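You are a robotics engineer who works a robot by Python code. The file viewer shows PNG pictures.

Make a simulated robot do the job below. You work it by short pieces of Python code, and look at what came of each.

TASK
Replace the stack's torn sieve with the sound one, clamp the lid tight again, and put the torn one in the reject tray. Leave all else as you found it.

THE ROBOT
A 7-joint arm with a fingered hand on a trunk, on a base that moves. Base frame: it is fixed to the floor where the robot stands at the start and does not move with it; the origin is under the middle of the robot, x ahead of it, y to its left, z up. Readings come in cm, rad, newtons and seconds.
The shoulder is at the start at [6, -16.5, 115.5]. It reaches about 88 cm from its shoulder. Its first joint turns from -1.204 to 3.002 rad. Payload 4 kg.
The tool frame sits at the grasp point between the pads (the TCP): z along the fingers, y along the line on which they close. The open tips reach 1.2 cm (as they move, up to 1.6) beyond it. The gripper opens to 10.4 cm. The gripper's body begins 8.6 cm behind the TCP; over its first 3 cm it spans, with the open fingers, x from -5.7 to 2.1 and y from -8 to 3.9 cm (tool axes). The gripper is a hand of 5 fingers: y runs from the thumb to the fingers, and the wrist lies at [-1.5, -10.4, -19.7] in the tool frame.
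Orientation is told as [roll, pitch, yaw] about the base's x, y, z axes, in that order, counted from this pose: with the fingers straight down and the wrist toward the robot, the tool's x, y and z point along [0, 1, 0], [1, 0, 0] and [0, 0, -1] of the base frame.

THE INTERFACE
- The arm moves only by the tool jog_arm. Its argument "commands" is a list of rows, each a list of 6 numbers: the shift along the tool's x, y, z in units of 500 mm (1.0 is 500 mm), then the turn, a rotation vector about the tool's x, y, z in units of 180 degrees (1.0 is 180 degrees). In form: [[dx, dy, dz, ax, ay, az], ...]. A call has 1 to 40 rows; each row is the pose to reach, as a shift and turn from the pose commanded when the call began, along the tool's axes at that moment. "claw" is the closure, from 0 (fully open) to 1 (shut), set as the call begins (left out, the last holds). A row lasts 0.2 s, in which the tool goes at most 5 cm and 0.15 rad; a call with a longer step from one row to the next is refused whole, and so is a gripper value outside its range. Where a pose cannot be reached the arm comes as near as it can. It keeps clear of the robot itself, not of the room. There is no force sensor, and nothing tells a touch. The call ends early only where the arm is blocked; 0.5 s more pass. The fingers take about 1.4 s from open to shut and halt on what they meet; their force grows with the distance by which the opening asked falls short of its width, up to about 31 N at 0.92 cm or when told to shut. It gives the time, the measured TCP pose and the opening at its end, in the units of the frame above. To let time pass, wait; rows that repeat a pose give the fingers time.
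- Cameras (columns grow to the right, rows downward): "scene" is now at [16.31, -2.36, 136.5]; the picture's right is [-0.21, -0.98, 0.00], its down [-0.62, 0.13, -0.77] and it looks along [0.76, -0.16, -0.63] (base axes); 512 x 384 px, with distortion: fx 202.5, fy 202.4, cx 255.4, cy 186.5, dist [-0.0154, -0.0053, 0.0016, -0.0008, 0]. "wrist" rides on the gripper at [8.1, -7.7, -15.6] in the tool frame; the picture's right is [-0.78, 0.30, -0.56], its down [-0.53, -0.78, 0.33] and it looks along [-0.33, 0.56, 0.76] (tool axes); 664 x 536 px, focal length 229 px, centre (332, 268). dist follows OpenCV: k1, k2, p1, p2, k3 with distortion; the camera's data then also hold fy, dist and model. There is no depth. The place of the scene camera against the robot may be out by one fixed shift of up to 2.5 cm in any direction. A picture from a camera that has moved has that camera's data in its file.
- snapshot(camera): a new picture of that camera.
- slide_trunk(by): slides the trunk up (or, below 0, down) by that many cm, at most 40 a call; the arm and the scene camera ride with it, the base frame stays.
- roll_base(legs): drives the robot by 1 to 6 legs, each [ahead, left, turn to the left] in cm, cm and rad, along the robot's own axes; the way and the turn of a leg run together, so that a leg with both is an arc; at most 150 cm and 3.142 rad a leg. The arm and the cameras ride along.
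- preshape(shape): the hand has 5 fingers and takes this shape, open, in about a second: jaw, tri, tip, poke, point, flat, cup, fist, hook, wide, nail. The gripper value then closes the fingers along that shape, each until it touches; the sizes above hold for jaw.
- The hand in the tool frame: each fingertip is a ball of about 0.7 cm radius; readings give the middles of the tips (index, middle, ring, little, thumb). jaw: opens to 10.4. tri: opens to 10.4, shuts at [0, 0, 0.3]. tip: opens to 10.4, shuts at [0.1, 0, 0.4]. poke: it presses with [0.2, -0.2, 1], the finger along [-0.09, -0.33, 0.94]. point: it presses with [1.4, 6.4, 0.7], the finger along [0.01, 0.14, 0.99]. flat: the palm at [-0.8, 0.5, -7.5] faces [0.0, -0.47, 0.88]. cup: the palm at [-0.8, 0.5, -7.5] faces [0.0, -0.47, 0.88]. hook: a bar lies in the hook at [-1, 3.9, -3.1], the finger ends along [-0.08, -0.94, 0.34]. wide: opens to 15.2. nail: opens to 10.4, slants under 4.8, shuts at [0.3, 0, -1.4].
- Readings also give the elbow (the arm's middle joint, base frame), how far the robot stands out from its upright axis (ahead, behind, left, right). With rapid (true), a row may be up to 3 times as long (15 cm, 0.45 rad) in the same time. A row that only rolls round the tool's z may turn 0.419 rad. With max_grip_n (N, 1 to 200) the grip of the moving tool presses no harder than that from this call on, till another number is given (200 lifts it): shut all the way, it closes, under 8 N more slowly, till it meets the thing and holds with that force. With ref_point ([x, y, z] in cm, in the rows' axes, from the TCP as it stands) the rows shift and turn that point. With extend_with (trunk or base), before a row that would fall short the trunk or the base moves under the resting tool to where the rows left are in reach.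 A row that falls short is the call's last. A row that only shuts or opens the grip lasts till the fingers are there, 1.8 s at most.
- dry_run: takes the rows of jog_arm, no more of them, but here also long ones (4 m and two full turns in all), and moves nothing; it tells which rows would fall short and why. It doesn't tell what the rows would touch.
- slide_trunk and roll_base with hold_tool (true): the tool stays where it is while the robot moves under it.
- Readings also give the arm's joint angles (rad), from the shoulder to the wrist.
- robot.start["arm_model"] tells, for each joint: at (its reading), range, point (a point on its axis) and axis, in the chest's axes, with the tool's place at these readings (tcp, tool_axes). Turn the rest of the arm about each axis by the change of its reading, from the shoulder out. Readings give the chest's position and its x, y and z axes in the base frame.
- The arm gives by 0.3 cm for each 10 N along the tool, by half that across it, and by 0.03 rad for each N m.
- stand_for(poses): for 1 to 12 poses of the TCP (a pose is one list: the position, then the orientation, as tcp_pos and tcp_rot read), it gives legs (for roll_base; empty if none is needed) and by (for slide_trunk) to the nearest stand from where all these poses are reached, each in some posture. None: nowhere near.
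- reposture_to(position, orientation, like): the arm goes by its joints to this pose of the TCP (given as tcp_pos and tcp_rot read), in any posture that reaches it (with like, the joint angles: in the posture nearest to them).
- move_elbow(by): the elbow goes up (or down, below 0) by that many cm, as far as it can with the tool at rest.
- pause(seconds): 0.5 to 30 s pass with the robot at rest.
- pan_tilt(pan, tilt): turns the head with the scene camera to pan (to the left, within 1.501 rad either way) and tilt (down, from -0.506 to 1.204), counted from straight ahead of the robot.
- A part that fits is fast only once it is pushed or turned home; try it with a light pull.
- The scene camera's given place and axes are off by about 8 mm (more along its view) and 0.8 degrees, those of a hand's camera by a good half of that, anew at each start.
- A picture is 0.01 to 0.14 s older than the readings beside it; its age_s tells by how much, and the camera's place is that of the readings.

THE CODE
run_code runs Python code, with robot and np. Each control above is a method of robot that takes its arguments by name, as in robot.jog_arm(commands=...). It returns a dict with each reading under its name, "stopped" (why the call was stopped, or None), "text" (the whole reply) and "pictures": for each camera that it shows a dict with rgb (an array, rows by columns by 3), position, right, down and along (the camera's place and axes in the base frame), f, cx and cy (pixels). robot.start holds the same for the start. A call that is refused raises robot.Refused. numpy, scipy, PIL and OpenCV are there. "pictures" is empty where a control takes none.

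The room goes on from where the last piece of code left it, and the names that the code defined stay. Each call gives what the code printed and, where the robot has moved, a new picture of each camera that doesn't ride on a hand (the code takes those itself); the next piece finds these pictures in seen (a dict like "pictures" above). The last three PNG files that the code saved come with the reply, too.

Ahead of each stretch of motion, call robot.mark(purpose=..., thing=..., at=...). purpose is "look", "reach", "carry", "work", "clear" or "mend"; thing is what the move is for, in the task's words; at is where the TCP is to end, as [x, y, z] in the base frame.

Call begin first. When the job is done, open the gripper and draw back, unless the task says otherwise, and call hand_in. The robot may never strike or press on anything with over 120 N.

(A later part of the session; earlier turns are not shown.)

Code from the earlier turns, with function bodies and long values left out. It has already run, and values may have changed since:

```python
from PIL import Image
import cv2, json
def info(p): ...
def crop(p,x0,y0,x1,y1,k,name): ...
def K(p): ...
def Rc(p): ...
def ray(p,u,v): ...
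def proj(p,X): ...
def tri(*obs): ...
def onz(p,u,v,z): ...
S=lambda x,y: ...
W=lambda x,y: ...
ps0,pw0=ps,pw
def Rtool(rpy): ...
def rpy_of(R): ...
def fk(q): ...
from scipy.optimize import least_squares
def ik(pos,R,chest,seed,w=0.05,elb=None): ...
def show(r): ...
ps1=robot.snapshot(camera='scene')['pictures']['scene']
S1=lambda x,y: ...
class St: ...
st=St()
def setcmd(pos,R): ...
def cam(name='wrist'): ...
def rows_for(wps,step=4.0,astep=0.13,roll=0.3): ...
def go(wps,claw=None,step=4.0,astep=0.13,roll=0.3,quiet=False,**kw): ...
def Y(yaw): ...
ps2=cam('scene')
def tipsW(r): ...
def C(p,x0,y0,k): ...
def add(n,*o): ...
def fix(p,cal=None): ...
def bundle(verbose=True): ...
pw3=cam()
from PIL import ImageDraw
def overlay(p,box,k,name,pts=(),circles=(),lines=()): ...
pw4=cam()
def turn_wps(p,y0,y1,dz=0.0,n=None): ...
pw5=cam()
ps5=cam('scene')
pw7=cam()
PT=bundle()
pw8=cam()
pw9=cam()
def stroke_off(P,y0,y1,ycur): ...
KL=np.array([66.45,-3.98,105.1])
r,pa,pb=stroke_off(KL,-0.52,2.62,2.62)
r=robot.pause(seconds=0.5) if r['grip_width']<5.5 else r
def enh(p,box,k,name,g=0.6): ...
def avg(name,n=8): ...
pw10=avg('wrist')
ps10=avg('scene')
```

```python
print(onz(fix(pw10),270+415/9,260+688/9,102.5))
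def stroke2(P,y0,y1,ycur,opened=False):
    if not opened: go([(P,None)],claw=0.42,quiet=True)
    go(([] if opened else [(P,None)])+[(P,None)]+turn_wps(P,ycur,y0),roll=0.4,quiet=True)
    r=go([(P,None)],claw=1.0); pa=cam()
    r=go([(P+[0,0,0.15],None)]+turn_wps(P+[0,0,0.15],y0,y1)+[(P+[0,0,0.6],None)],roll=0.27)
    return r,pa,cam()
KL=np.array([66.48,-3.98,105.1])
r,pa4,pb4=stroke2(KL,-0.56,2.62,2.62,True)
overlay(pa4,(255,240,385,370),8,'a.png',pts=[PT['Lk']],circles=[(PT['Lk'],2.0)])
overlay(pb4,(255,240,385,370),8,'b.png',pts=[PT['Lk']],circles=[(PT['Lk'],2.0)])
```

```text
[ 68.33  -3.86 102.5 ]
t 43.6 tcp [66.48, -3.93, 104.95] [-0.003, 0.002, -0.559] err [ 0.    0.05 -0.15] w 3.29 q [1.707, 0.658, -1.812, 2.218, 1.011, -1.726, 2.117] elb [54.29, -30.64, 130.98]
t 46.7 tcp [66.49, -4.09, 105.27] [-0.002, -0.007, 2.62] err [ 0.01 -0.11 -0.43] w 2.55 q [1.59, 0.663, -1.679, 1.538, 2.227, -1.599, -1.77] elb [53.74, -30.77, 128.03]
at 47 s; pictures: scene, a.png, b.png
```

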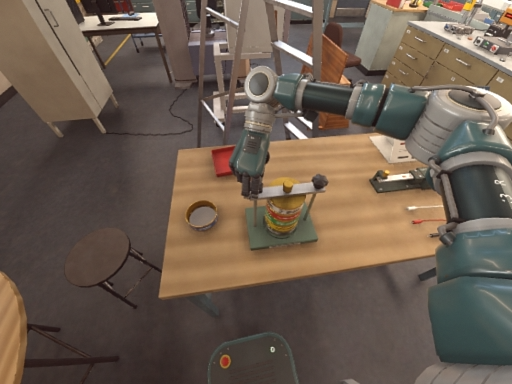

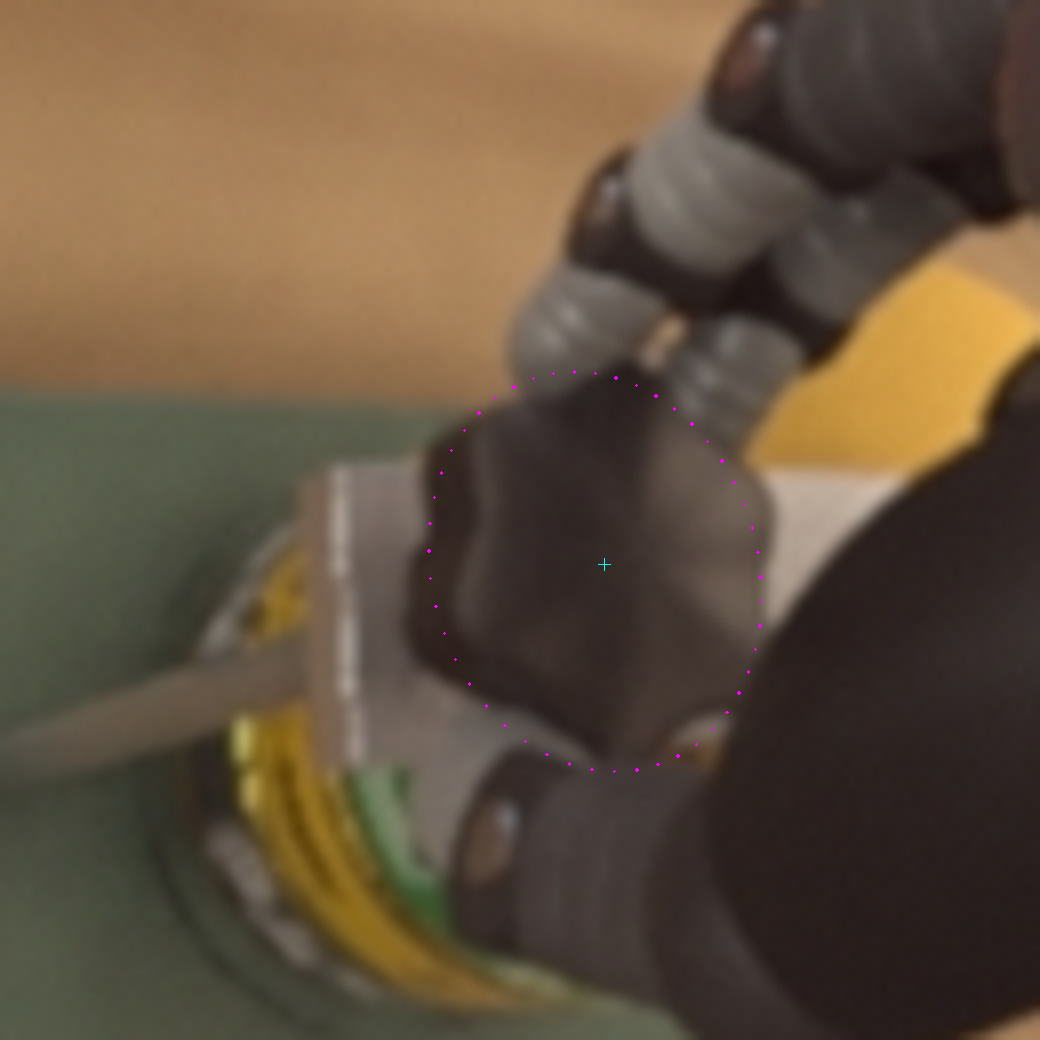

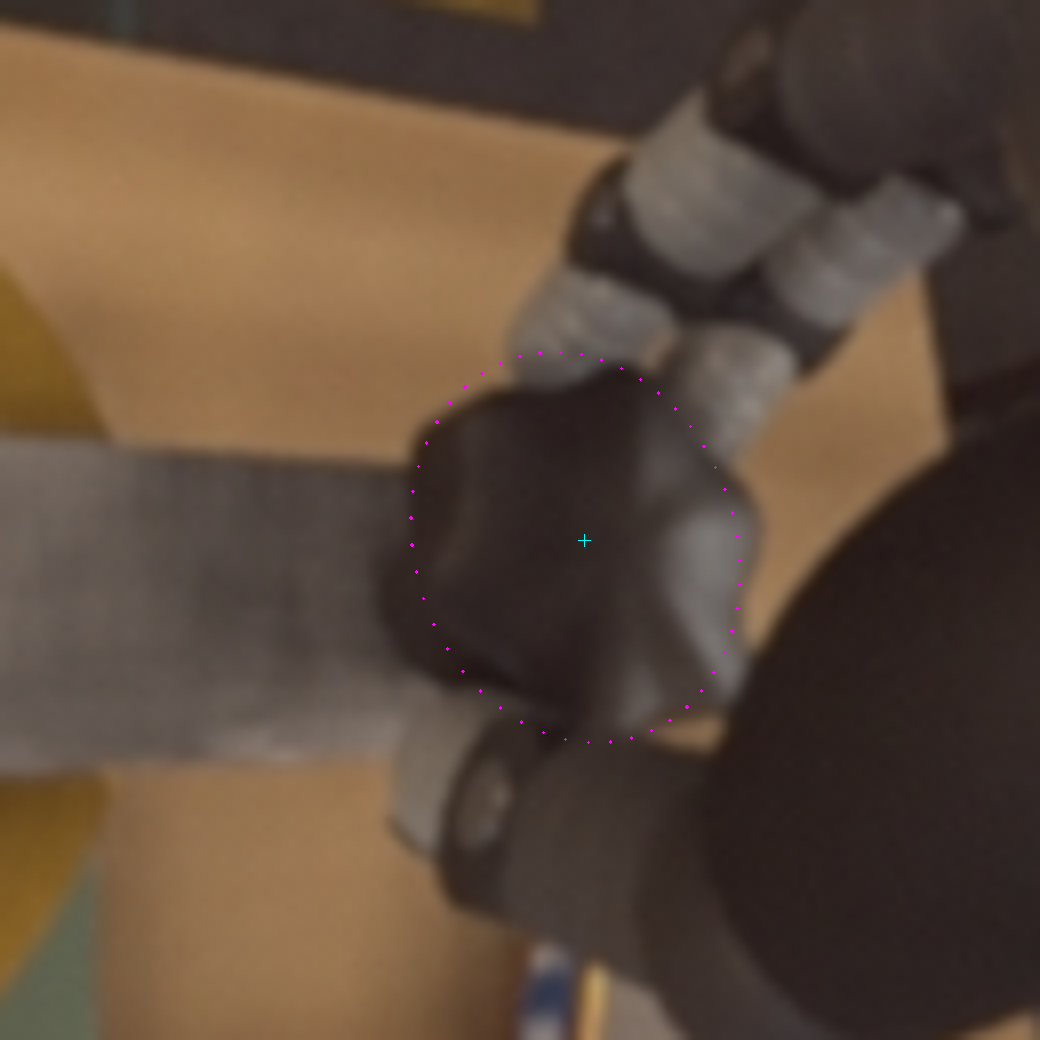

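```python
from scipy.ndimage import map_coordinates, gaussian_filter
from scipy.optimize import minimize
def gray(p): return gaussian_filter(p['rgb'].astype(float).mean(2),0.5)
# rectify every picture on the bar's top plane
def rect(p,z,cx,cy,half=4.0,res=0.02):
    F=fix(p); n=int(2*half/res)
    X=cx+half-np.arange(n)*res; Yv=cy+half-np.arange(n)*res
    G=np.stack(np.meshgrid(X,Yv,indexing='ij'),-1).reshape(-1,2)
    U=proj(F,np.c_[G,np.full(len(G),z)]).reshape(n,n,2).astype('float32')
    return cv2.remap(p['rgb'],U[...,0],U[...,1],cv2.INTER_CUBIC)
A=[rect(p,102.5,66.4,-5.0,4.5,0.025) for p in (pw4,pw8,pa,pa4)]
B=[rect(p,102.5,66.4,-4.0,4.5,0.025) for p in (pw7,pw9,pb,pb4)]
im=np.vstack([np.hstack(A),np.hstack(B)]); im=((im/255.)**0.7*255).astype('uint8')
im=Image.fromarray(im); d=ImageDraw.Draw(im)
for x in range(0,1440,40): d.line([x,0,x,6],fill=(0,255,255))
im.save('a.png')
```

```text
at 47 s; pictures: a.png
```

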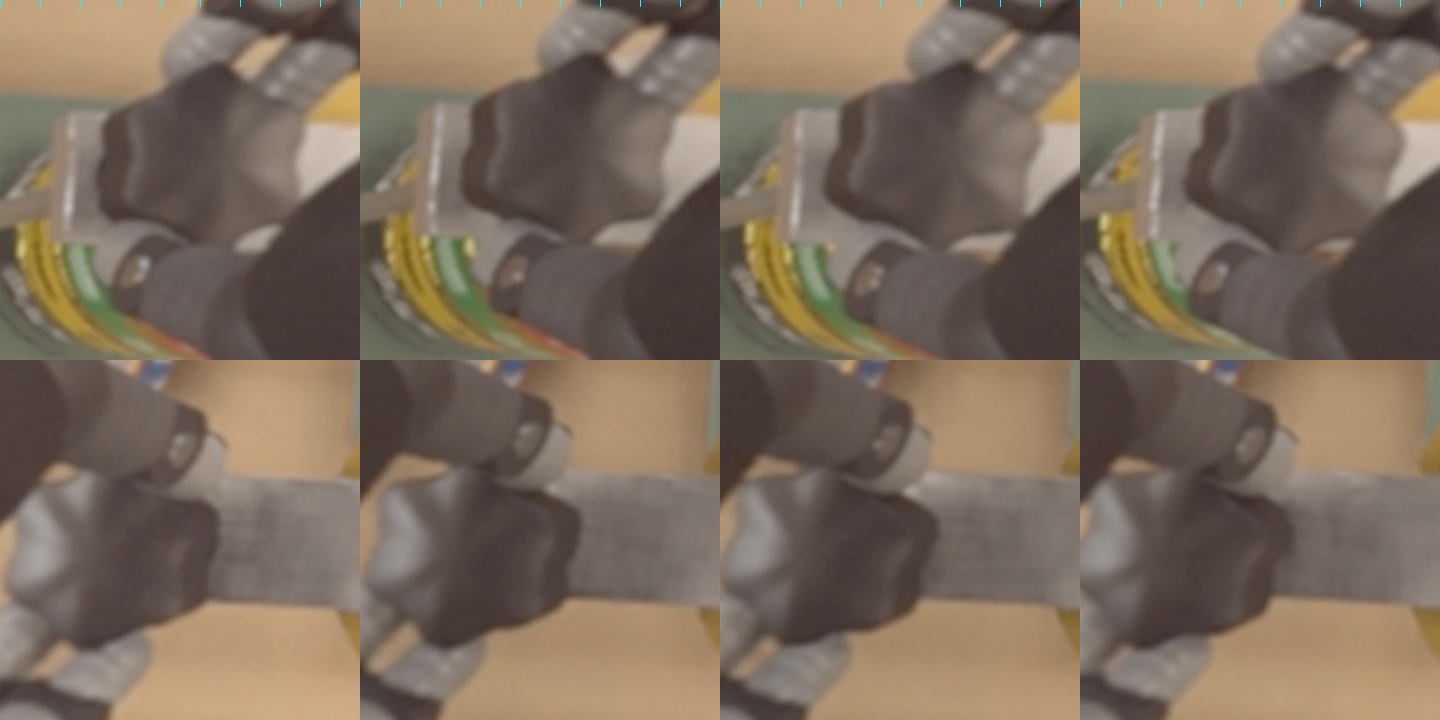

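```python
from scipy.spatial import cKDTree
def rectg(p,z,cx,cy,half,res): return cv2.cvtColor(rect(p,z,cx,cy,half,res),cv2.COLOR_RGB2GRAY).astype('float32')
def align(pref,p,cx,cy,half,boxes,res=0.03):
    a_=rectg(pref,102.5,cx,cy,half,res); b_=rectg(p,102.5,cx,cy,half,res)
    m=np.zeros(a_.shape,'uint8')
    for xa,xb,ya,yb in boxes:
        m[int((cx+half-xb)/res):int((cx+half-xa)/res),int((cy+half-yb)/res):int((cy+half-ya)/res)]=1
    Wm=np.eye(2,3,dtype='float32')
    cc,Wm=cv2.findTransformECC(a_,b_,Wm,cv2.MOTION_TRANSLATION,(3,100,1e-6),m,5)
    return np.array([-Wm[1,2]*res,-Wm[0,2]*res,0]),cc
def contour(p,c_uv,sectors):
    g=gray(p); out=[]
    for s0,s1 in sectors:
        for an in np.radians(np.arange(s0,s1,3)):
            rr=np.arange(17,32,0.1); v=map_coordinates(g,[c_uv[1]+rr*np.sin(an),c_uv[0]+rr*np.cos(an)],order=3)
            k=np.argmax(np.gradient(v)); out.append([c_uv[0]+rr[k]*np.cos(an),c_uv[1]+rr[k]*np.sin(an)])
    return np.array(out)
ims=[(pw4,0,(600,545)),(pw8,.5,(570,545)),(pa,1,(575,555)),(pa4,1.5,(595,560)),(pw7,.5,(585,550)),(pw9,1,(555,545)),(pb,1.5,(570,555)),(pb4,2,(580,545))]
DATA=[]
for i,(p,tn,c_) in enumerate(ims):
    if i<4: sh,cc=align(pw4,p,66.4,-4,4.5,[(65.2,68.7,-2.65,-1.6)]); sec=[(135,235),(-20,20)]
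    else: sh,cc=align(pw7,p,66.2,-8,7,[(64.2,68.6,-11.2,-6.2)]); sec=[(140,235),(-20,40)]
    ct=contour(p,(255+c_[0]/8-.5,240+c_[1]/8-.5),sec); F=fix(p); F['position']=F['position']-sh; DATA.append((F,ct)); print(i,sh,round(cc,3))
th=np.linspace(0,2*np.pi,181)[:-1]
def sil_dist(F,ct,cx,cy,zt,h,r0,a_,ph):
    o=F['position']; best=None
    R_=np.array([ray(F,u,v)[1] for u,v in ct])
    for z in np.linspace(zt-h,zt,7):
        Pn=o+R_*((z-o[2])/R_[:,2])[:,None]; dx=Pn[:,0]-cx;dy=Pn[:,1]-cy
        d=np.hypot(dx,dy)-(r0+a_*np.cos(6*(np.arctan2(dy,dx)-ph)))
        best=d if best is None else np.minimum(best,d)
    return best
def f(x):
    res=[]
    for i,(F,ct) in enumerate(DATA):
        c_=x[0:2] if i<4 else x[2:4]
        z=105.1+(0 if i==0 else x[7+i-1])
        res.append(sil_dist(F,ct,c_[0],c_[1],z,x[4],x[5],x[6],x[14+i]))
    res.append([10*(x[7+3]-x[7+0])])
    return np.concatenate(res)
s=least_squares(f,np.r_[66.45,-3.95,66.45,-3.95,1.0,1.9,0.17,np.zeros(7),np.full(8,-0.08)],loss='soft_l1',f_scale=0.03)
print(s.x[:7],'rise',[(ims[i+1][1],round(s.x[7+i],3)) for i in range(7)],'phase',np.degrees(s.x[14:]),np.median(abs(s.fun)))
```

```text
0 [0. 0. 0.] 1.0
1 [ 0.21 -0.11  0.  ] 0.8
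2 [ 0.03 -0.19  0.  ] 0.898
3 [ 0.11 -0.16  0.  ] 0.825
4 [-0.  0.  0.] 1.0
5 [ 0.07 -0.03  0.  ] 0.926
6 [0.06 0.04 0.  ] 0.963
7 [0.09 0.12 0.  ] 0.948
[66.43 -4.03 66.47 -3.83  1.28  1.9   0.15] rise [(0.5, np.float64(0.095)), (1, np.float64(0.195)), (1.5, np.float64(0.21)), (0.5, np.float64(0.096)), (1, np.float64(0.175)), (1.5, np.float64(0.226)), (2, np.float64(0.352))] phase [ -5.87 -12.44 -16.04 -18.29 -12.37 -13.79 -17.69 -21.88] 0.024091784411213624
at 47 s; pictures: none, as the robot has not moved
```

```python
rows,_,_=rows_for(turn_wps(st.p,2.62,3.6),roll=0.1); print(len(rows),robot.dry_run(commands=rows)['text'][:600])
rows,_,_=rows_for(turn_wps(st.p,2.62,-1.58),roll=0.2); print(len(rows),robot.dry_run(commands=rows)['text'][:600])
```

```text
10 every row is in reach
fingertips at the last pose, as now bent (base frame): [[64.9, -5.8, 105.3], [64.2, -4.2, 105.3], [65.7, -1.6, 112.2], [65.4, -0.4, 112.7], [68.8, -3.2, 105.4]]
24 would fall short: row 18, 19, 20, 21, 22, 23, 24 (row 18: joint 6, 7 at its end (1 is at the shoulder); short by 0.1 cm and 1.466 rad; another posture of the arm reaches the last pose; with extend_with the robot looks for a place from which the rows are in reach)
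fingertips at the last pose, as now bent (base frame): [[67.4, -6.2, 105.3], [65.7, -6.2, 105.3], [64.0, -3.6, 112.2], [62.8, -3.4, 112.7], [66.8, -1.6, 105.4]]
at 47 s; pictures: scene
```

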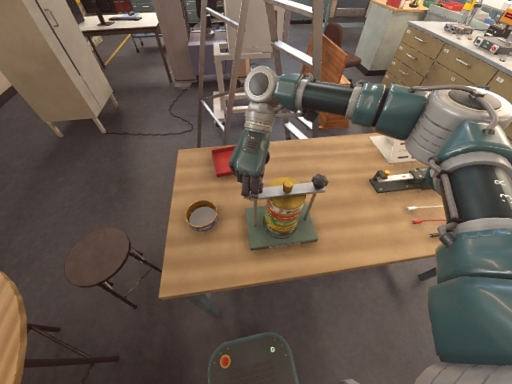

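```python
_rf=rows_for
def rows_for(wps,step=4.0,astep=0.13,roll=0.3):
    rows,p,R=_rf(wps,step,astep,roll); prev=np.zeros(3)
    for r_ in rows:
        v=np.array(r_[3:]); n=np.linalg.norm(v)
        if n>1e-9:
            alt=v*(n-2)/n
            if np.linalg.norm(alt-prev)<np.linalg.norm(v-prev): v=alt
        r_[3:]=[float(x) for x in v]; prev=v
    return rows,p,R
rows,_,_=rows_for(turn_wps(st.p,2.62,-1.58),roll=0.21); print(len(rows),rows[-1],robot.dry_run(commands=rows)['text'][:400])
rows,_,_=rows_for(turn_wps(st.p,2.62,4.42),roll=0.101); print(len(rows),robot.dry_run(commands=rows)['text'][:400])
```

```text
24 [0.0, 0.0, 0.0, 0.0, 0.0, 1.336901521971921] every row is in reach
fingertips at the last pose, as now bent (base frame): [[67.4, -6.2, 105.3], [65.7, -6.2, 105.3], [64.0, -3.6, 112.2], [62.8, -3.4, 112.7], [66.8, -1.6, 105.4]]
18 would fall short: row 18 (row 18: joint 6, 7 at its end (1 is at the shoulder); short by 0.2 cm and 0.122 rad; another posture of the arm reaches the last pose; with extend_with the robot looks for a place from which the rows are in reach)
fingertips at the last pose, as now bent (base frame): [[66.7, -6.4, 105.3], [65.1, -5.9, 105.3], [64.2, -2.9, 112.2], [63.1, -2.3, 112.7], [67.5, -1.8, 105.4]]
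at 47 s; pictures: scene
```

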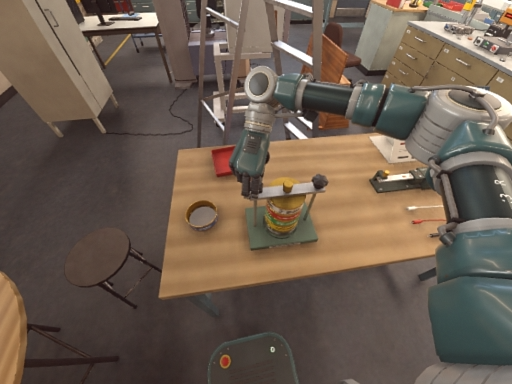

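```python
r=go(turn_wps(st.p,2.62,3.29),roll=0.27); turns=(3.14*3+3.18+0.67)/2/np.pi
if st.p[2]-r['tcp_pos'][2]>0.25:
    KL=np.array([66.46,-3.98,105.2])
    go([(KL,None)],claw=0.42,quiet=True)
    go([(KL,None)]*2+turn_wps(KL,3.29,-0.9),roll=0.4)
    r=go([(KL,None)],claw=1.0); pa5=cam()
    r=go([(KL+[0,0,0.3],None)]+turn_wps(KL+[0,0,0.3],-0.9,3.29)+[(KL+[0,0,0.7],None)],roll=0.3); turns+=2/3
    overlay(pa5,(255,240,385,370),8,'a.png',pts=[PT['Lk']],circles=[(PT['Lk'],2.0)])
pb5=cam(); print(turns)
overlay(pb5,(255,240,385,370),8,'b.png',pts=[PT['Lk']],circles=[(PT['Lk'],2.0)])
```

```text
t 47.9 tcp [66.52, -4.02, 105.21] [-0.005, -0.005, -2.998] err [ 0.04 -0.04 -0.49] w 2.52 q [1.632, 0.497, -1.749, 1.48, 2.122, -1.864, -2.276] elb [56.75, -25.95, 129.58]
t 53.8 tcp [66.54, -4.05, 105.23] [0.0, 0.002, -0.896] err [ 0.08 -0.07  0.03] w 6.08 q [1.78, 0.543, -1.88, 2.119, 1.21, -1.812, 2.442] elb [55.88, -27.19, 133.16]
t 55.8 tcp [66.45, -3.9, 105.17] [0.0, 0.0, -0.896] err [-0.01  0.08 -0.03] w 3.08 q [1.778, 0.539, -1.88, 2.117, 1.21, -1.813, 2.445] elb [55.79, -27.32, 133.22]
t 59.4 tcp [66.56, -4.07, 105.35] [-0.013, 0.002, -2.997] err [ 0.1  -0.09 -0.55] w 2.62 q [1.672, 0.499, -1.782, 1.489, 2.154, -1.843, -2.286] elb [56.58, -26.21, 130.1]
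2.778652761496118
at 59 s; pictures: scene, a.png, b.png
```

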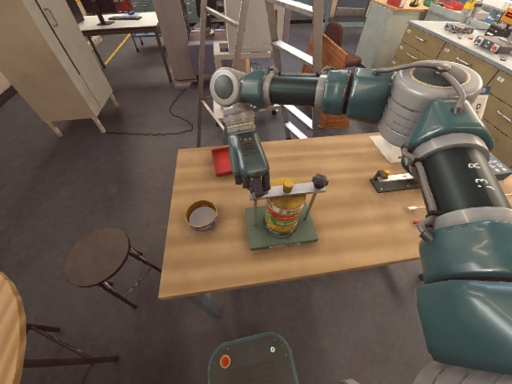

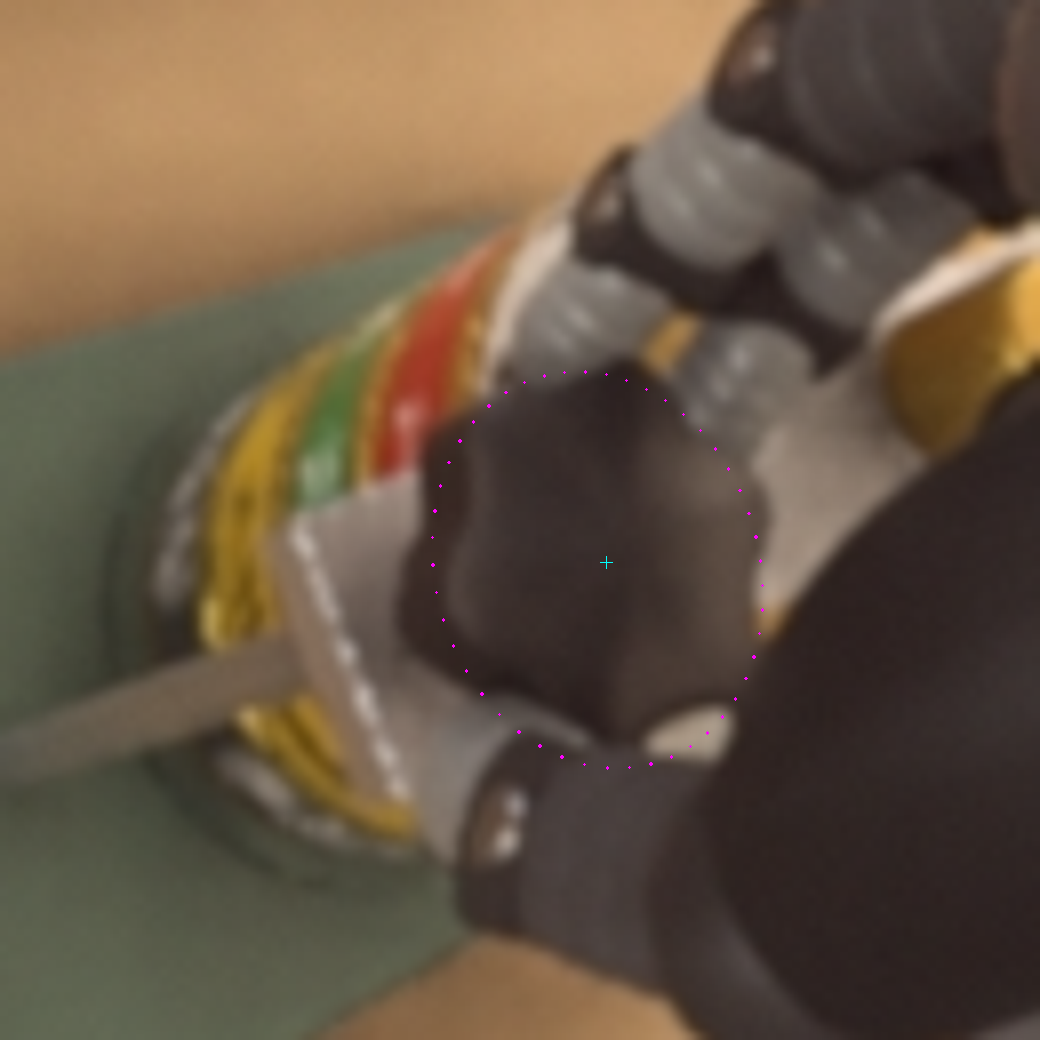

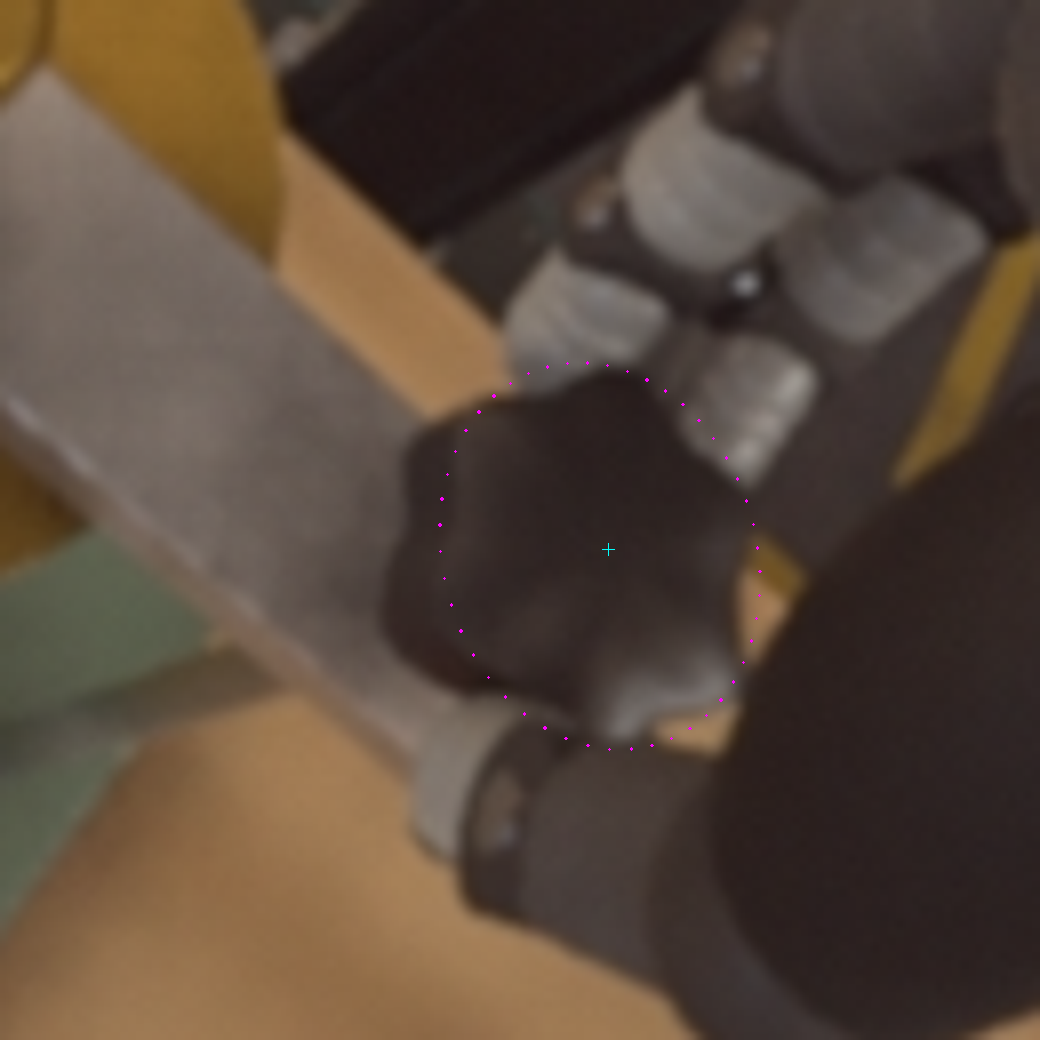

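```python
def edge_pts(p,A,B,w=0.35,n=12,sign=None):
    F=fix(p); g=[gaussian_filter(p['rgb'][...,c_].astype(float),0.4) for c_ in range(3)]
    A=np.array(A,float);B=np.array(B,float);t=(B-A)/np.linalg.norm(B-A);nr=np.array([-t[1],t[0],0]);out=[]
    for P in np.linspace(A,B,n):
        ss=np.arange(-w,w,0.01);U=proj(F,P+ss[:,None]*nr)
        v=np.array([map_coordinates(c_,[U[:,1],U[:,0]],order=3) for c_ in g])
        k=np.argmax(np.linalg.norm(np.gradient(v,axis=1),axis=0)); out.append(P+ss[k]*nr)
    return np.array(out)
A=[rect(p,102.5,66.4,-5.0,4.5,0.025) for p in (pw4,pa,pa4,pa5)]
B=[rect(p,102.5,66.4,-4.0,4.5,0.025) for p in (pw5,pw10,pb4,pb5)]
im=np.vstack([np.hstack(A),np.hstack(B)]); im=((im/255.)**0.7*255).astype('uint8'); Image.fromarray(im).save('a.png')
ims2=[(pw4,(600,545)),(pa,(575,555)),(pa4,(595,560)),(pa5,(590,555))]
for p,c_ in ims2:
    sh,cc=align(pw4,p,66.4,-4,4.5,[(65.4,68.0,-2.65,-1.9)])
    ct=contour(p,(255+c_[0]/8-.5,240+c_[1]/8-.5),[(135,235),(-20,20)]); F=fix(p); F['position']=F['position']-sh
    s2=least_squares(lambda x:sil_dist(F,ct,66.43+x[2],-4.03,105.1+x[0],1.28,1.9,0.15,x[1]),[0,-0.3,0],loss='soft_l1',f_scale=0.03)
    print(sh,round(cc,2),s2.x,np.degrees(s2.x[1]))
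```

```text
[0. 0. 0.] 1.0 [ 0.02 -0.09  0.01] -5.340772754206286
Traceback (most recent call last):
  File "code28", line 15, in <module>
    sh,cc=align(pw4,p,66.4,-4,4.5,[(65.4,68.0,-2.65,-1.9)])
          ~~~~~^^^^^^^^^^^^^^^^^^^^^^^^^^^^^^^^^^^^^^^^^^^^
  File "code24", line 10, in align
    cc,Wm=cv2.findTransformECC(a_,b_,Wm,cv2.MOTION_TRANSLATION,(3,100,1e-6),m,5)
          ~~~~~~~~~~~~~~~~~~~~^^^^^^^^^^^^^^^^^^^^^^^^^^^^^^^^^^^^^^^^^^^^^^^^^^
cv2.error: OpenCV(4.12.0) /io/opencv/modules/video/src/ecc.cpp:589: error: (-7:Iterations do not converge) The algorithm stopped before its convergence. The correlation is going to be minimized. Images may be uncorrelated or non-overlapped in function 'findTransformECC'
at 59 s; pictures: a.png
```

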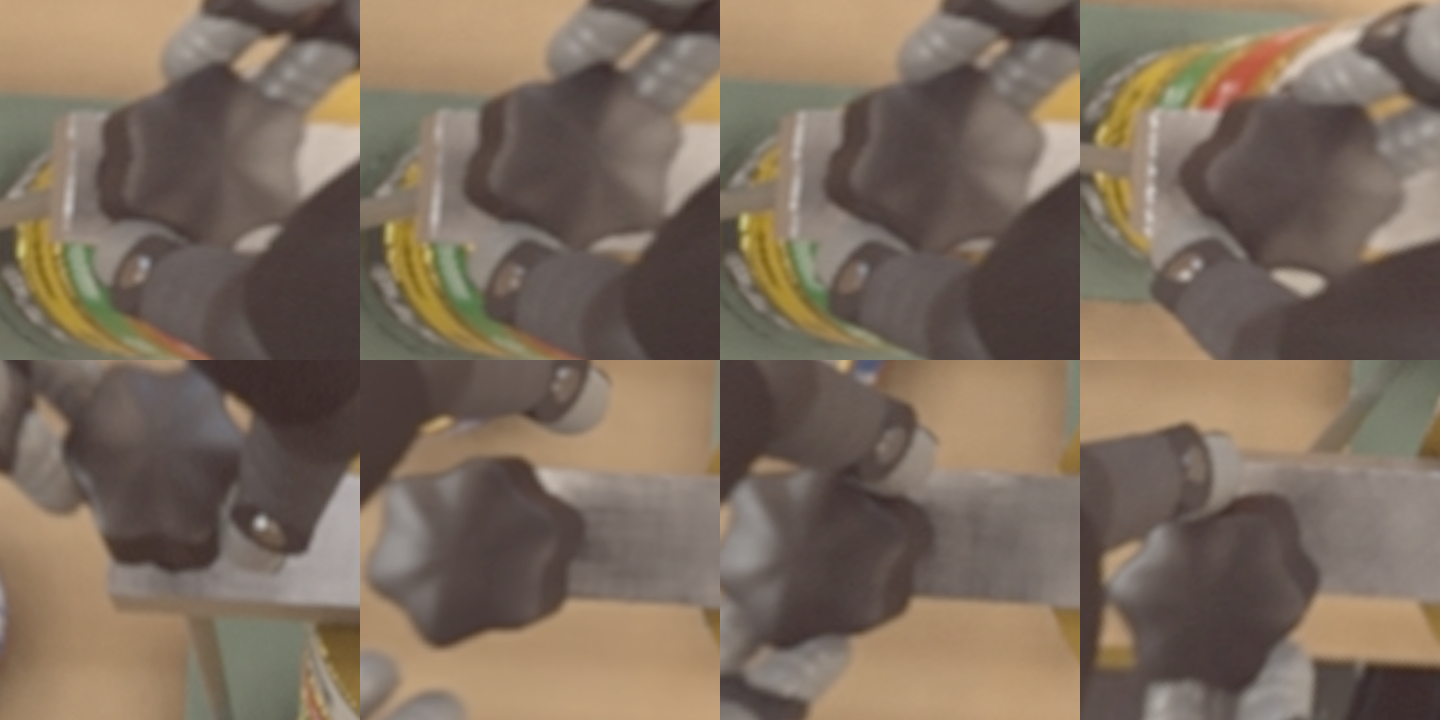

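```python
def hl(p):
    F=fix(p); g=gray(p); ys=np.arange(-2.7,-1.9,0.005); acc=np.zeros(len(ys))
    for x in np.linspace(65.5,67.8,24):
        U=proj(F,np.c_[np.full(len(ys),x),ys+(x-66.5)*(-0.045),np.full(len(ys),102.5)])
        acc+=map_coordinates(g,[U[:,1],U[:,0]],order=3)
    return ys[np.argmax(acc)]
y0=hl(pw4)
for p,tn,c_ in [(pw4,0,(600,545)),(pw8,.5,(570,545)),(pa,1,(575,555)),(pa4,1.5,(595,560)),(pa5,2.1,(590,555))]:
    sh=np.array([0,hl(p)-y0,0])
    ct=contour(p,(255+c_[0]/8-.5,240+c_[1]/8-.5),[(135,235),(-20,20)]); F=fix(p); F['position']=F['position']-sh
    s2=least_squares(lambda x:sil_dist(F,ct,66.43+x[2],-4.03,105.1+x[0],1.28,1.9,0.15,x[1]),[0,-0.3 if tn<2 else -0.6,0],loss='soft_l1',f_scale=0.03)
    print(tn,sh,'rise',round(s2.x[0],3),'dx',round(s2.x[2],2),np.degrees(s2.x[1]).round(1),np.median(abs(s2.fun)).round(3))
```

```text
0 [0. 0. 0.] rise 0.017 dx 0.01 -5.3 0.038
0.5 [ 0.  -0.1  0. ] rise -0.012 dx 0.17 -18.3 0.046
1 [ 0.   -0.18  0.  ] rise 0.212 dx 0.06 -15.0 0.016
1.5 [ 0.   -0.15  0.  ] rise 0.197 dx 0.06 -21.1 0.035
2.1 [ 0.   -0.02  0.  ] rise 0.276 dx 0.05 -38.2 0.054
at 59 s; pictures: none, as the robot has not moved
```

```python
KL=np.array([66.46,-3.98,105.3])
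go([(KL,None)]*4,claw=0.42,quiet=True); po1=avg('wrist')
go(turn_wps(KL,3.29,-0.9),roll=0.4); po2=avg('wrist'); so2=avg('scene')
enh(po1,(270,260,380,370),9,'a.png');enh(po2,(270,260,380,370),9,'b.png')
enh(so2,(235,160,335,215),10,'c.png',1)
```

```text
t 64.7 tcp [66.52, -3.98, 105.24] [0.001, 0.003, -0.896] err [ 0.06  0.   -0.06] w 6.13 q [1.78, 0.548, -1.888, 2.124, 1.203, -1.801, 2.447] elb [55.92, -27.49, 133.5]
at 65 s; pictures: scene, a.png, b.png, c.png
```

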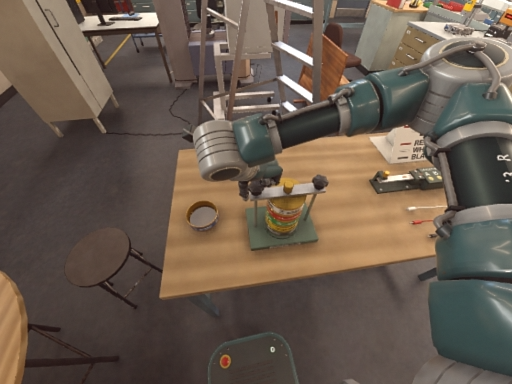

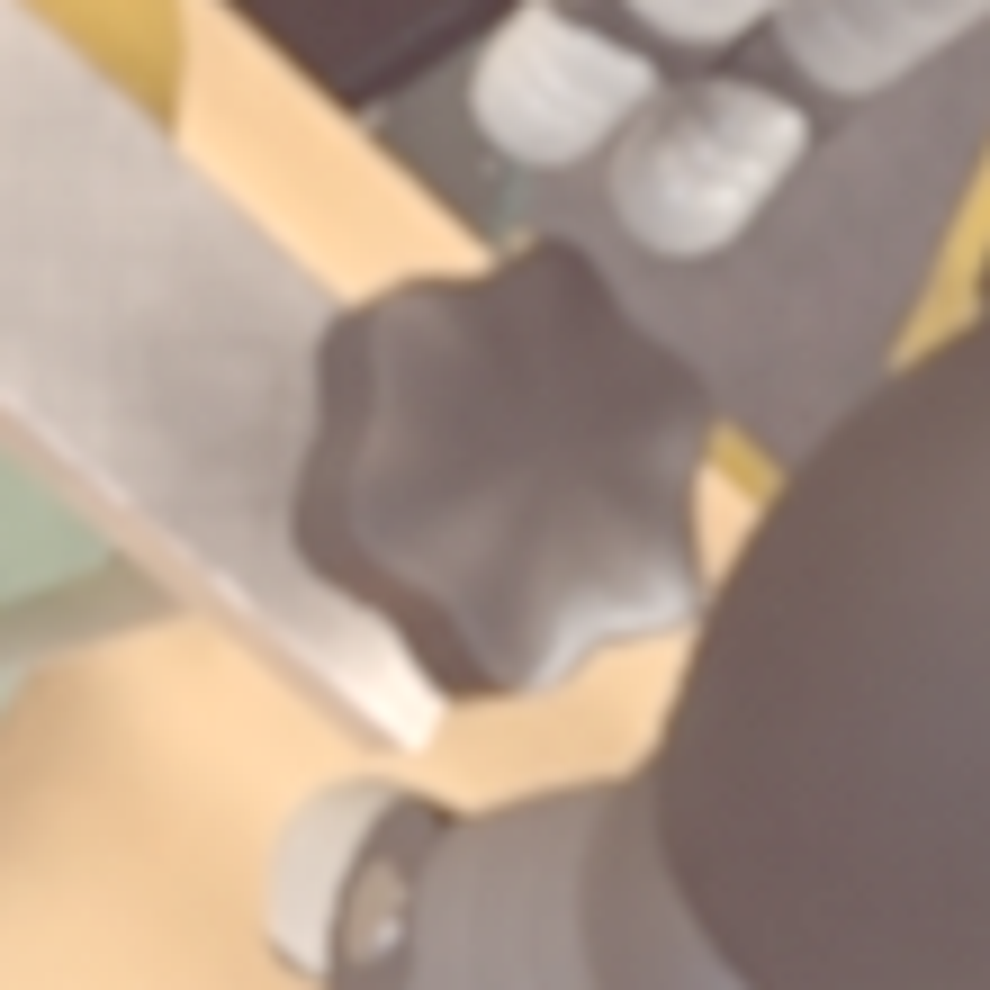

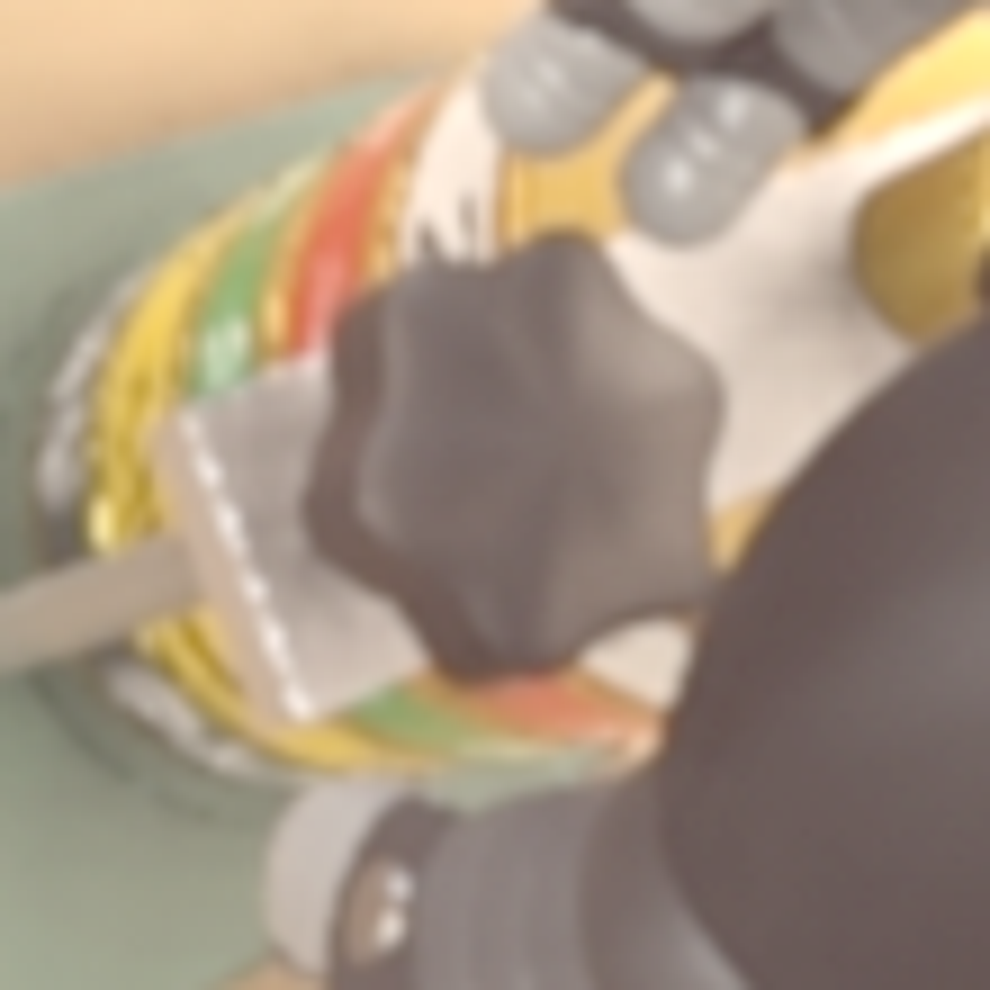

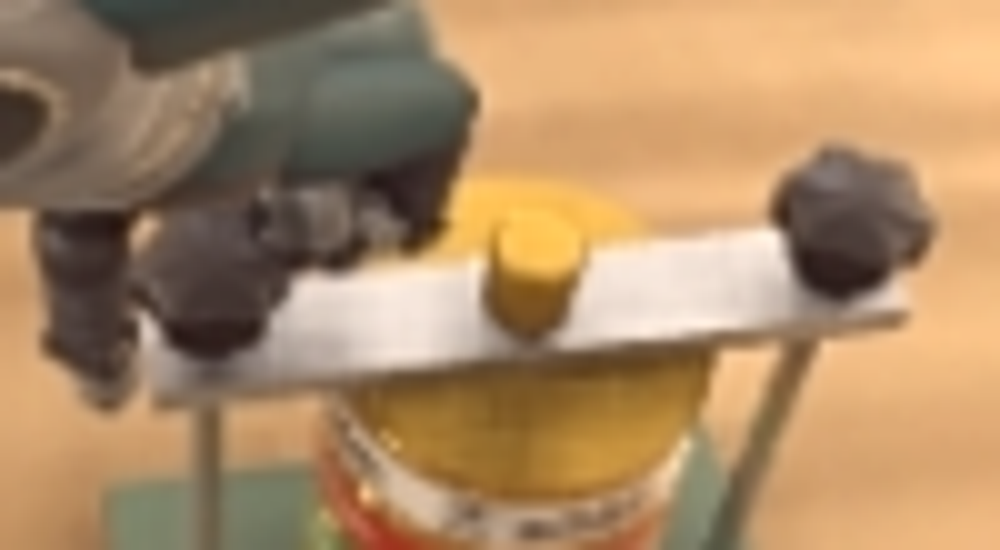

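```python
def fitk(p,c_uv,sec,ph,rr=(17,32)):
    sh=np.array([0,hl(p)-y0,0])
    ct=contour(p,c_uv,sec); F=fix(p); F['position']=F['position']-sh
    best=None
    for p0 in np.radians([0,-15,-30,-45]):
        s2=least_squares(lambda x:sil_dist(F,ct,66.43+x[2],-4.03,105.1+x[0],1.28,1.9,0.15,x[1]),[0,p0,0],loss='soft_l1',f_scale=0.03)
        if best is None or s2.cost<best.cost: best=s2
    s2=best
    return sh[1].round(2),'rise',round(s2.x[0],3),'dx',round(s2.x[2],2),np.degrees(s2.x[1]).round(1),np.median(abs(s2.fun)).round(3)
for sec in ([(140,225),(-25,20)],[(110,230),(-40,20)]):
    print('pa5',fitk(pa5,(255+590/8,240+555/8),sec,0))
    print('po2',fitk(po2,(270+520/9,260+460/9),sec,0))
    print('pa4',fitk(pa4,(255+595/8,240+560/8),sec,0))
    print('pa ',fitk(pa,(255+575/8,240+555/8),sec,0))
    print('pw8',fitk(pw8,(255+570/8,240+545/8),sec,0))
    print('pw4',fitk(pw4,(255+595/8,240+545/8),sec,0))
    print('pw3',fitk(pw3,(255+490/8,250+520/8),sec,0))
a_=np.hstack([ps1['rgb'][168:205,240:275],so2['rgb'][168:205,240:275]])
Image.fromarray(a_).resize((70*18,37*18),Image.BICUBIC).save('a.png')
```

```text
pa5 (np.float64(-0.02), 'rise', np.float64(0.304), 'dx', np.float64(0.08), np.float64(-37.1), np.float64(0.045))
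po2 (np.float64(-0.15), 'rise', np.float64(0.405), 'dx', np.float64(0.12), np.float64(22.3), np.float64(0.055))
pa4 (np.float64(-0.15), 'rise', np.float64(0.214), 'dx', np.float64(0.07), np.float64(-19.9), np.float64(0.049))
pa  (np.float64(-0.18), 'rise', np.float64(0.217), 'dx', np.float64(0.07), np.float64(-14.7), np.float64(0.019))
pw8 (np.float64(-0.1), 'rise', np.float64(0.097), 'dx', np.float64(0.22), np.float64(-12.8), np.float64(0.031))
pw4 (np.float64(0.0), 'rise', np.float64(0.006), 'dx', np.float64(0.02), np.float64(-66.3), np.float64(0.041))
pw3 (np.float64(-0.17), 'rise', np.float64(0.035), 'dx', np.float64(0.14), np.float64(-4.8), np.float64(0.024))
pa5 (np.float64(-0.02), 'rise', np.float64(0.401), 'dx', np.float64(0.15), np.float64(26.4), np.float64(0.077))
po2 (np.float64(-0.15), 'rise', np.float64(0.442), 'dx', np.float64(0.15), np.float64(23.5), np.float64(0.052))
pa4 (np.float64(-0.15), 'rise', np.float64(0.249), 'dx', np.float64(0.11), np.float64(-16.7), np.float64(0.045))
pa  (np.float64(-0.18), 'rise', np.float64(0.255), 'dx', np.float64(0.11), np.float64(-11.8), np.float64(0.031))
pw8 (np.float64(-0.1), 'rise', np.float64(0.161), 'dx', np.float64(0.27), np.float64(-68.7), np.float64(0.037))
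pw4 (np.float64(0.0), 'rise', np.float64(0.029), 'dx', np.float64(0.07), np.float64(-64.9), np.float64(0.057))
pw3 (np.float64(-0.17), 'rise', np.float64(0.037), 'dx', np.float64(0.17), np.float64(-3.7), np.float64(0.027))
at 65 s; pictures: a.png
```

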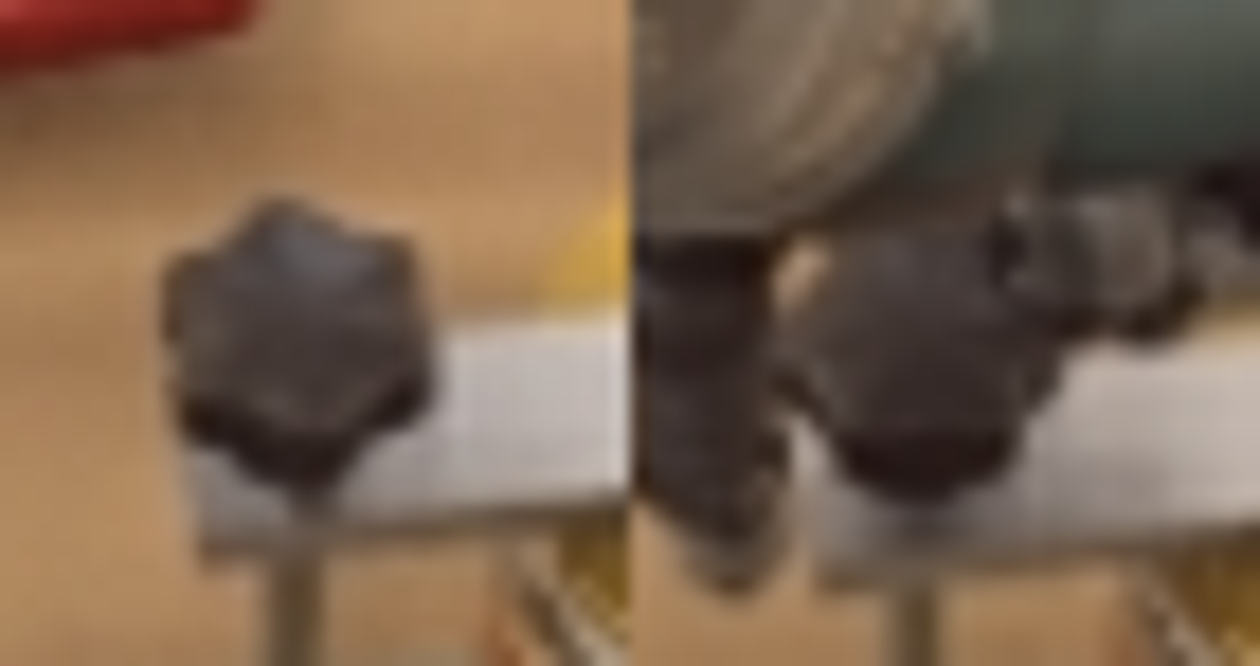

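```python
def unscrew(xy,zf,turns,y0,y1,nmax,wound=True):
    for i in range(nmax):
        P=np.array([xy[0],xy[1],zf(turns)])
        if not (wound and i==0):
            go([(P,None)]*3,claw=0.42,quiet=True)
            go(turn_wps(P,y1,y0),roll=0.4,quiet=True)
        go([(st.p,None)],claw=1.0,quiet=True); P=st.p.copy(); st.pg=cam(); zg=st.r['tcp_pos'][2]
        r=go([(P+[0,0,0.2],None)]+turn_wps(P+[0,0,0.2],y0,y1)+[(P+[0,0,0.65],None)],roll=0.3,quiet=True); turns+=(y1-y0)/2/np.pi
        lag=st.p[2]-r['tcp_pos'][2]
        print(round(turns,2),'zgrasp',P[2].round(2),zg,'lag',round(lag,2),r['tcp_pos'],r['grip_width'],r['stopped'])
        if lag<0.22 or r['stopped'] or r['grip_width']<2.0: break
    return turns
turns=unscrew([66.46,-3.98],lambda t:104.9+0.135*t,turns,-0.9,3.29,3)
pb6=cam(); overlay(st.pg,(255,240,385,370),8,'a.png',pts=[PT['Lk']],circles=[(PT['Lk'],2.0)]); overlay(pb6,(255,240,385,370),8,'b.png',pts=[PT['Lk']],circles=[(PT['Lk'],2.0)])
print(fitk(st.pg,(255+590/8,240+555/8),[(140,225),(-25,20)],0))
```

```text
3.45 zgrasp 105.3 105.3 lag 0.51 [66.5, -4.16, 105.44] 2.57 None
4.11 zgrasp 105.37 105.35 lag -0.06 [66.55, -3.98, 106.08] 2.59 None
(np.float64(-0.11), 'rise', np.float64(0.565), 'dx', np.float64(0.12), np.float64(21.2), np.float64(0.032))
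at 81 s; pictures: scene, a.png, b.png
```

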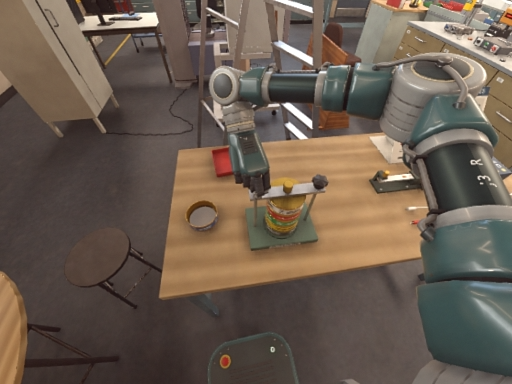

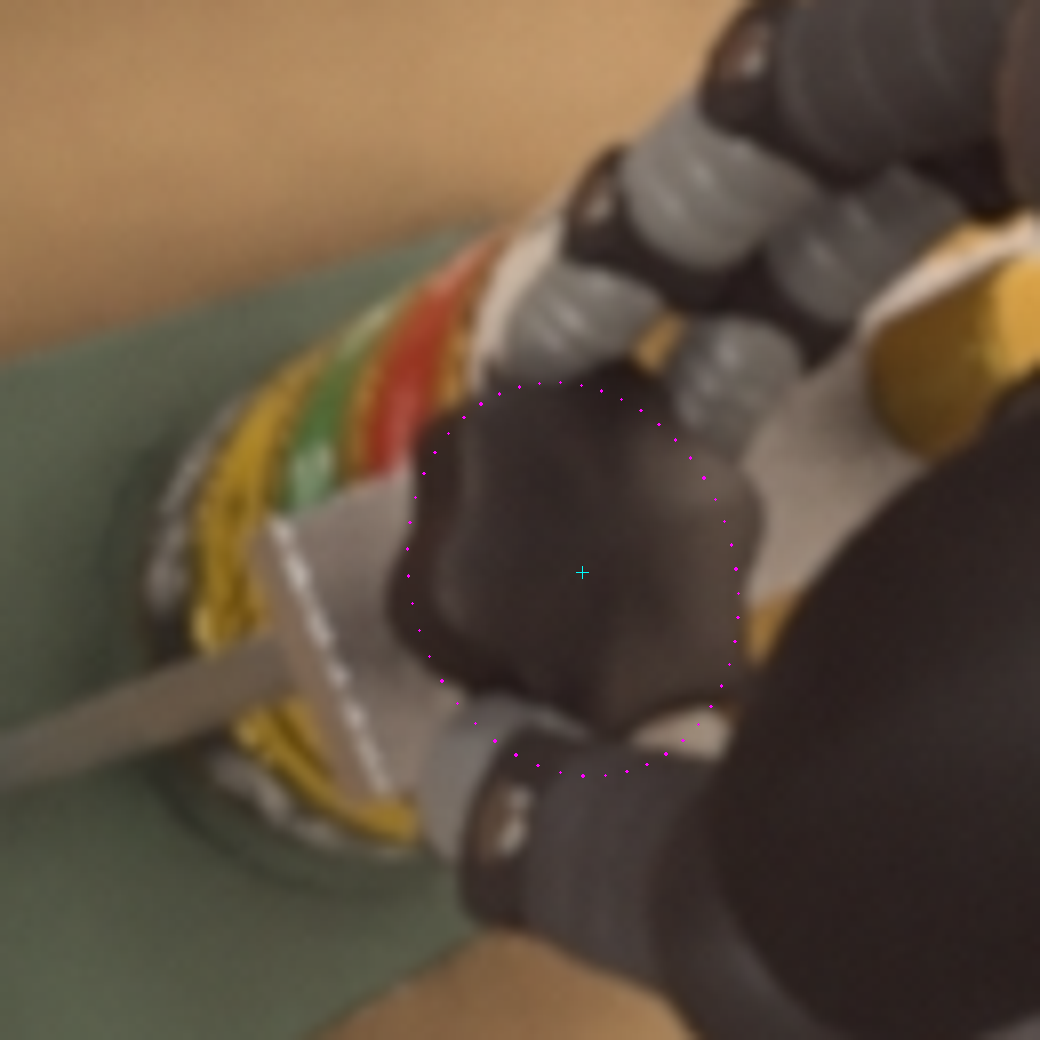

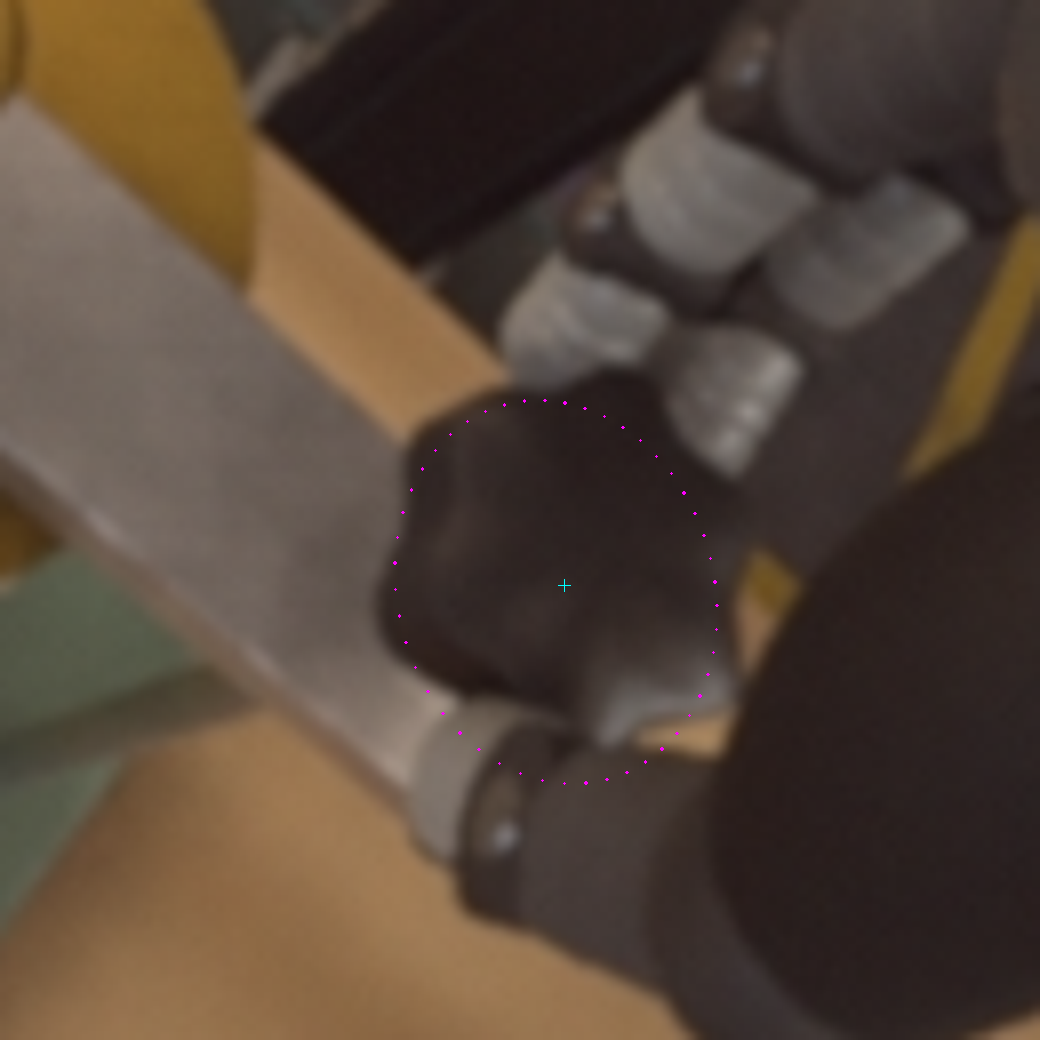

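```python
def topmap(p,name,z=81.8,box=(46,116,-62,30),k=12):
    F=fix(p); X=box[1]-np.arange((box[1]-box[0])*k)/k; Yv=box[3]-np.arange((box[3]-box[2])*k)/k
    G=np.stack(np.meshgrid(X,Yv,indexing='ij'),-1).reshape(-1,2)
    U=proj(F,np.c_[G,np.full(len(G),z)]).reshape(len(X),len(Yv),2).astype('float32')
    im=Image.fromarray(cv2.remap(p['rgb'],U[...,0],U[...,1],cv2.INTER_CUBIC)); d=ImageDraw.Draw(im)
    for x in range(50,box[1],10): d.line([0,(box[1]-x)*k,im.width,(box[1]-x)*k],fill=(0,255,255)); d.text((2,(box[1]-x)*k),str(x))
    for y in range(-60,box[3],10): d.line([(box[3]-y)*k,0,(box[3]-y)*k,im.height],fill=(0,255,255)); d.text(((box[3]-y)*k+2,2),str(y))
    im.save(name)
topmap(ps5,'a.png'); topmap(ps2,'b.png')
```

```text
at 81 s; pictures: a.png, b.png
```

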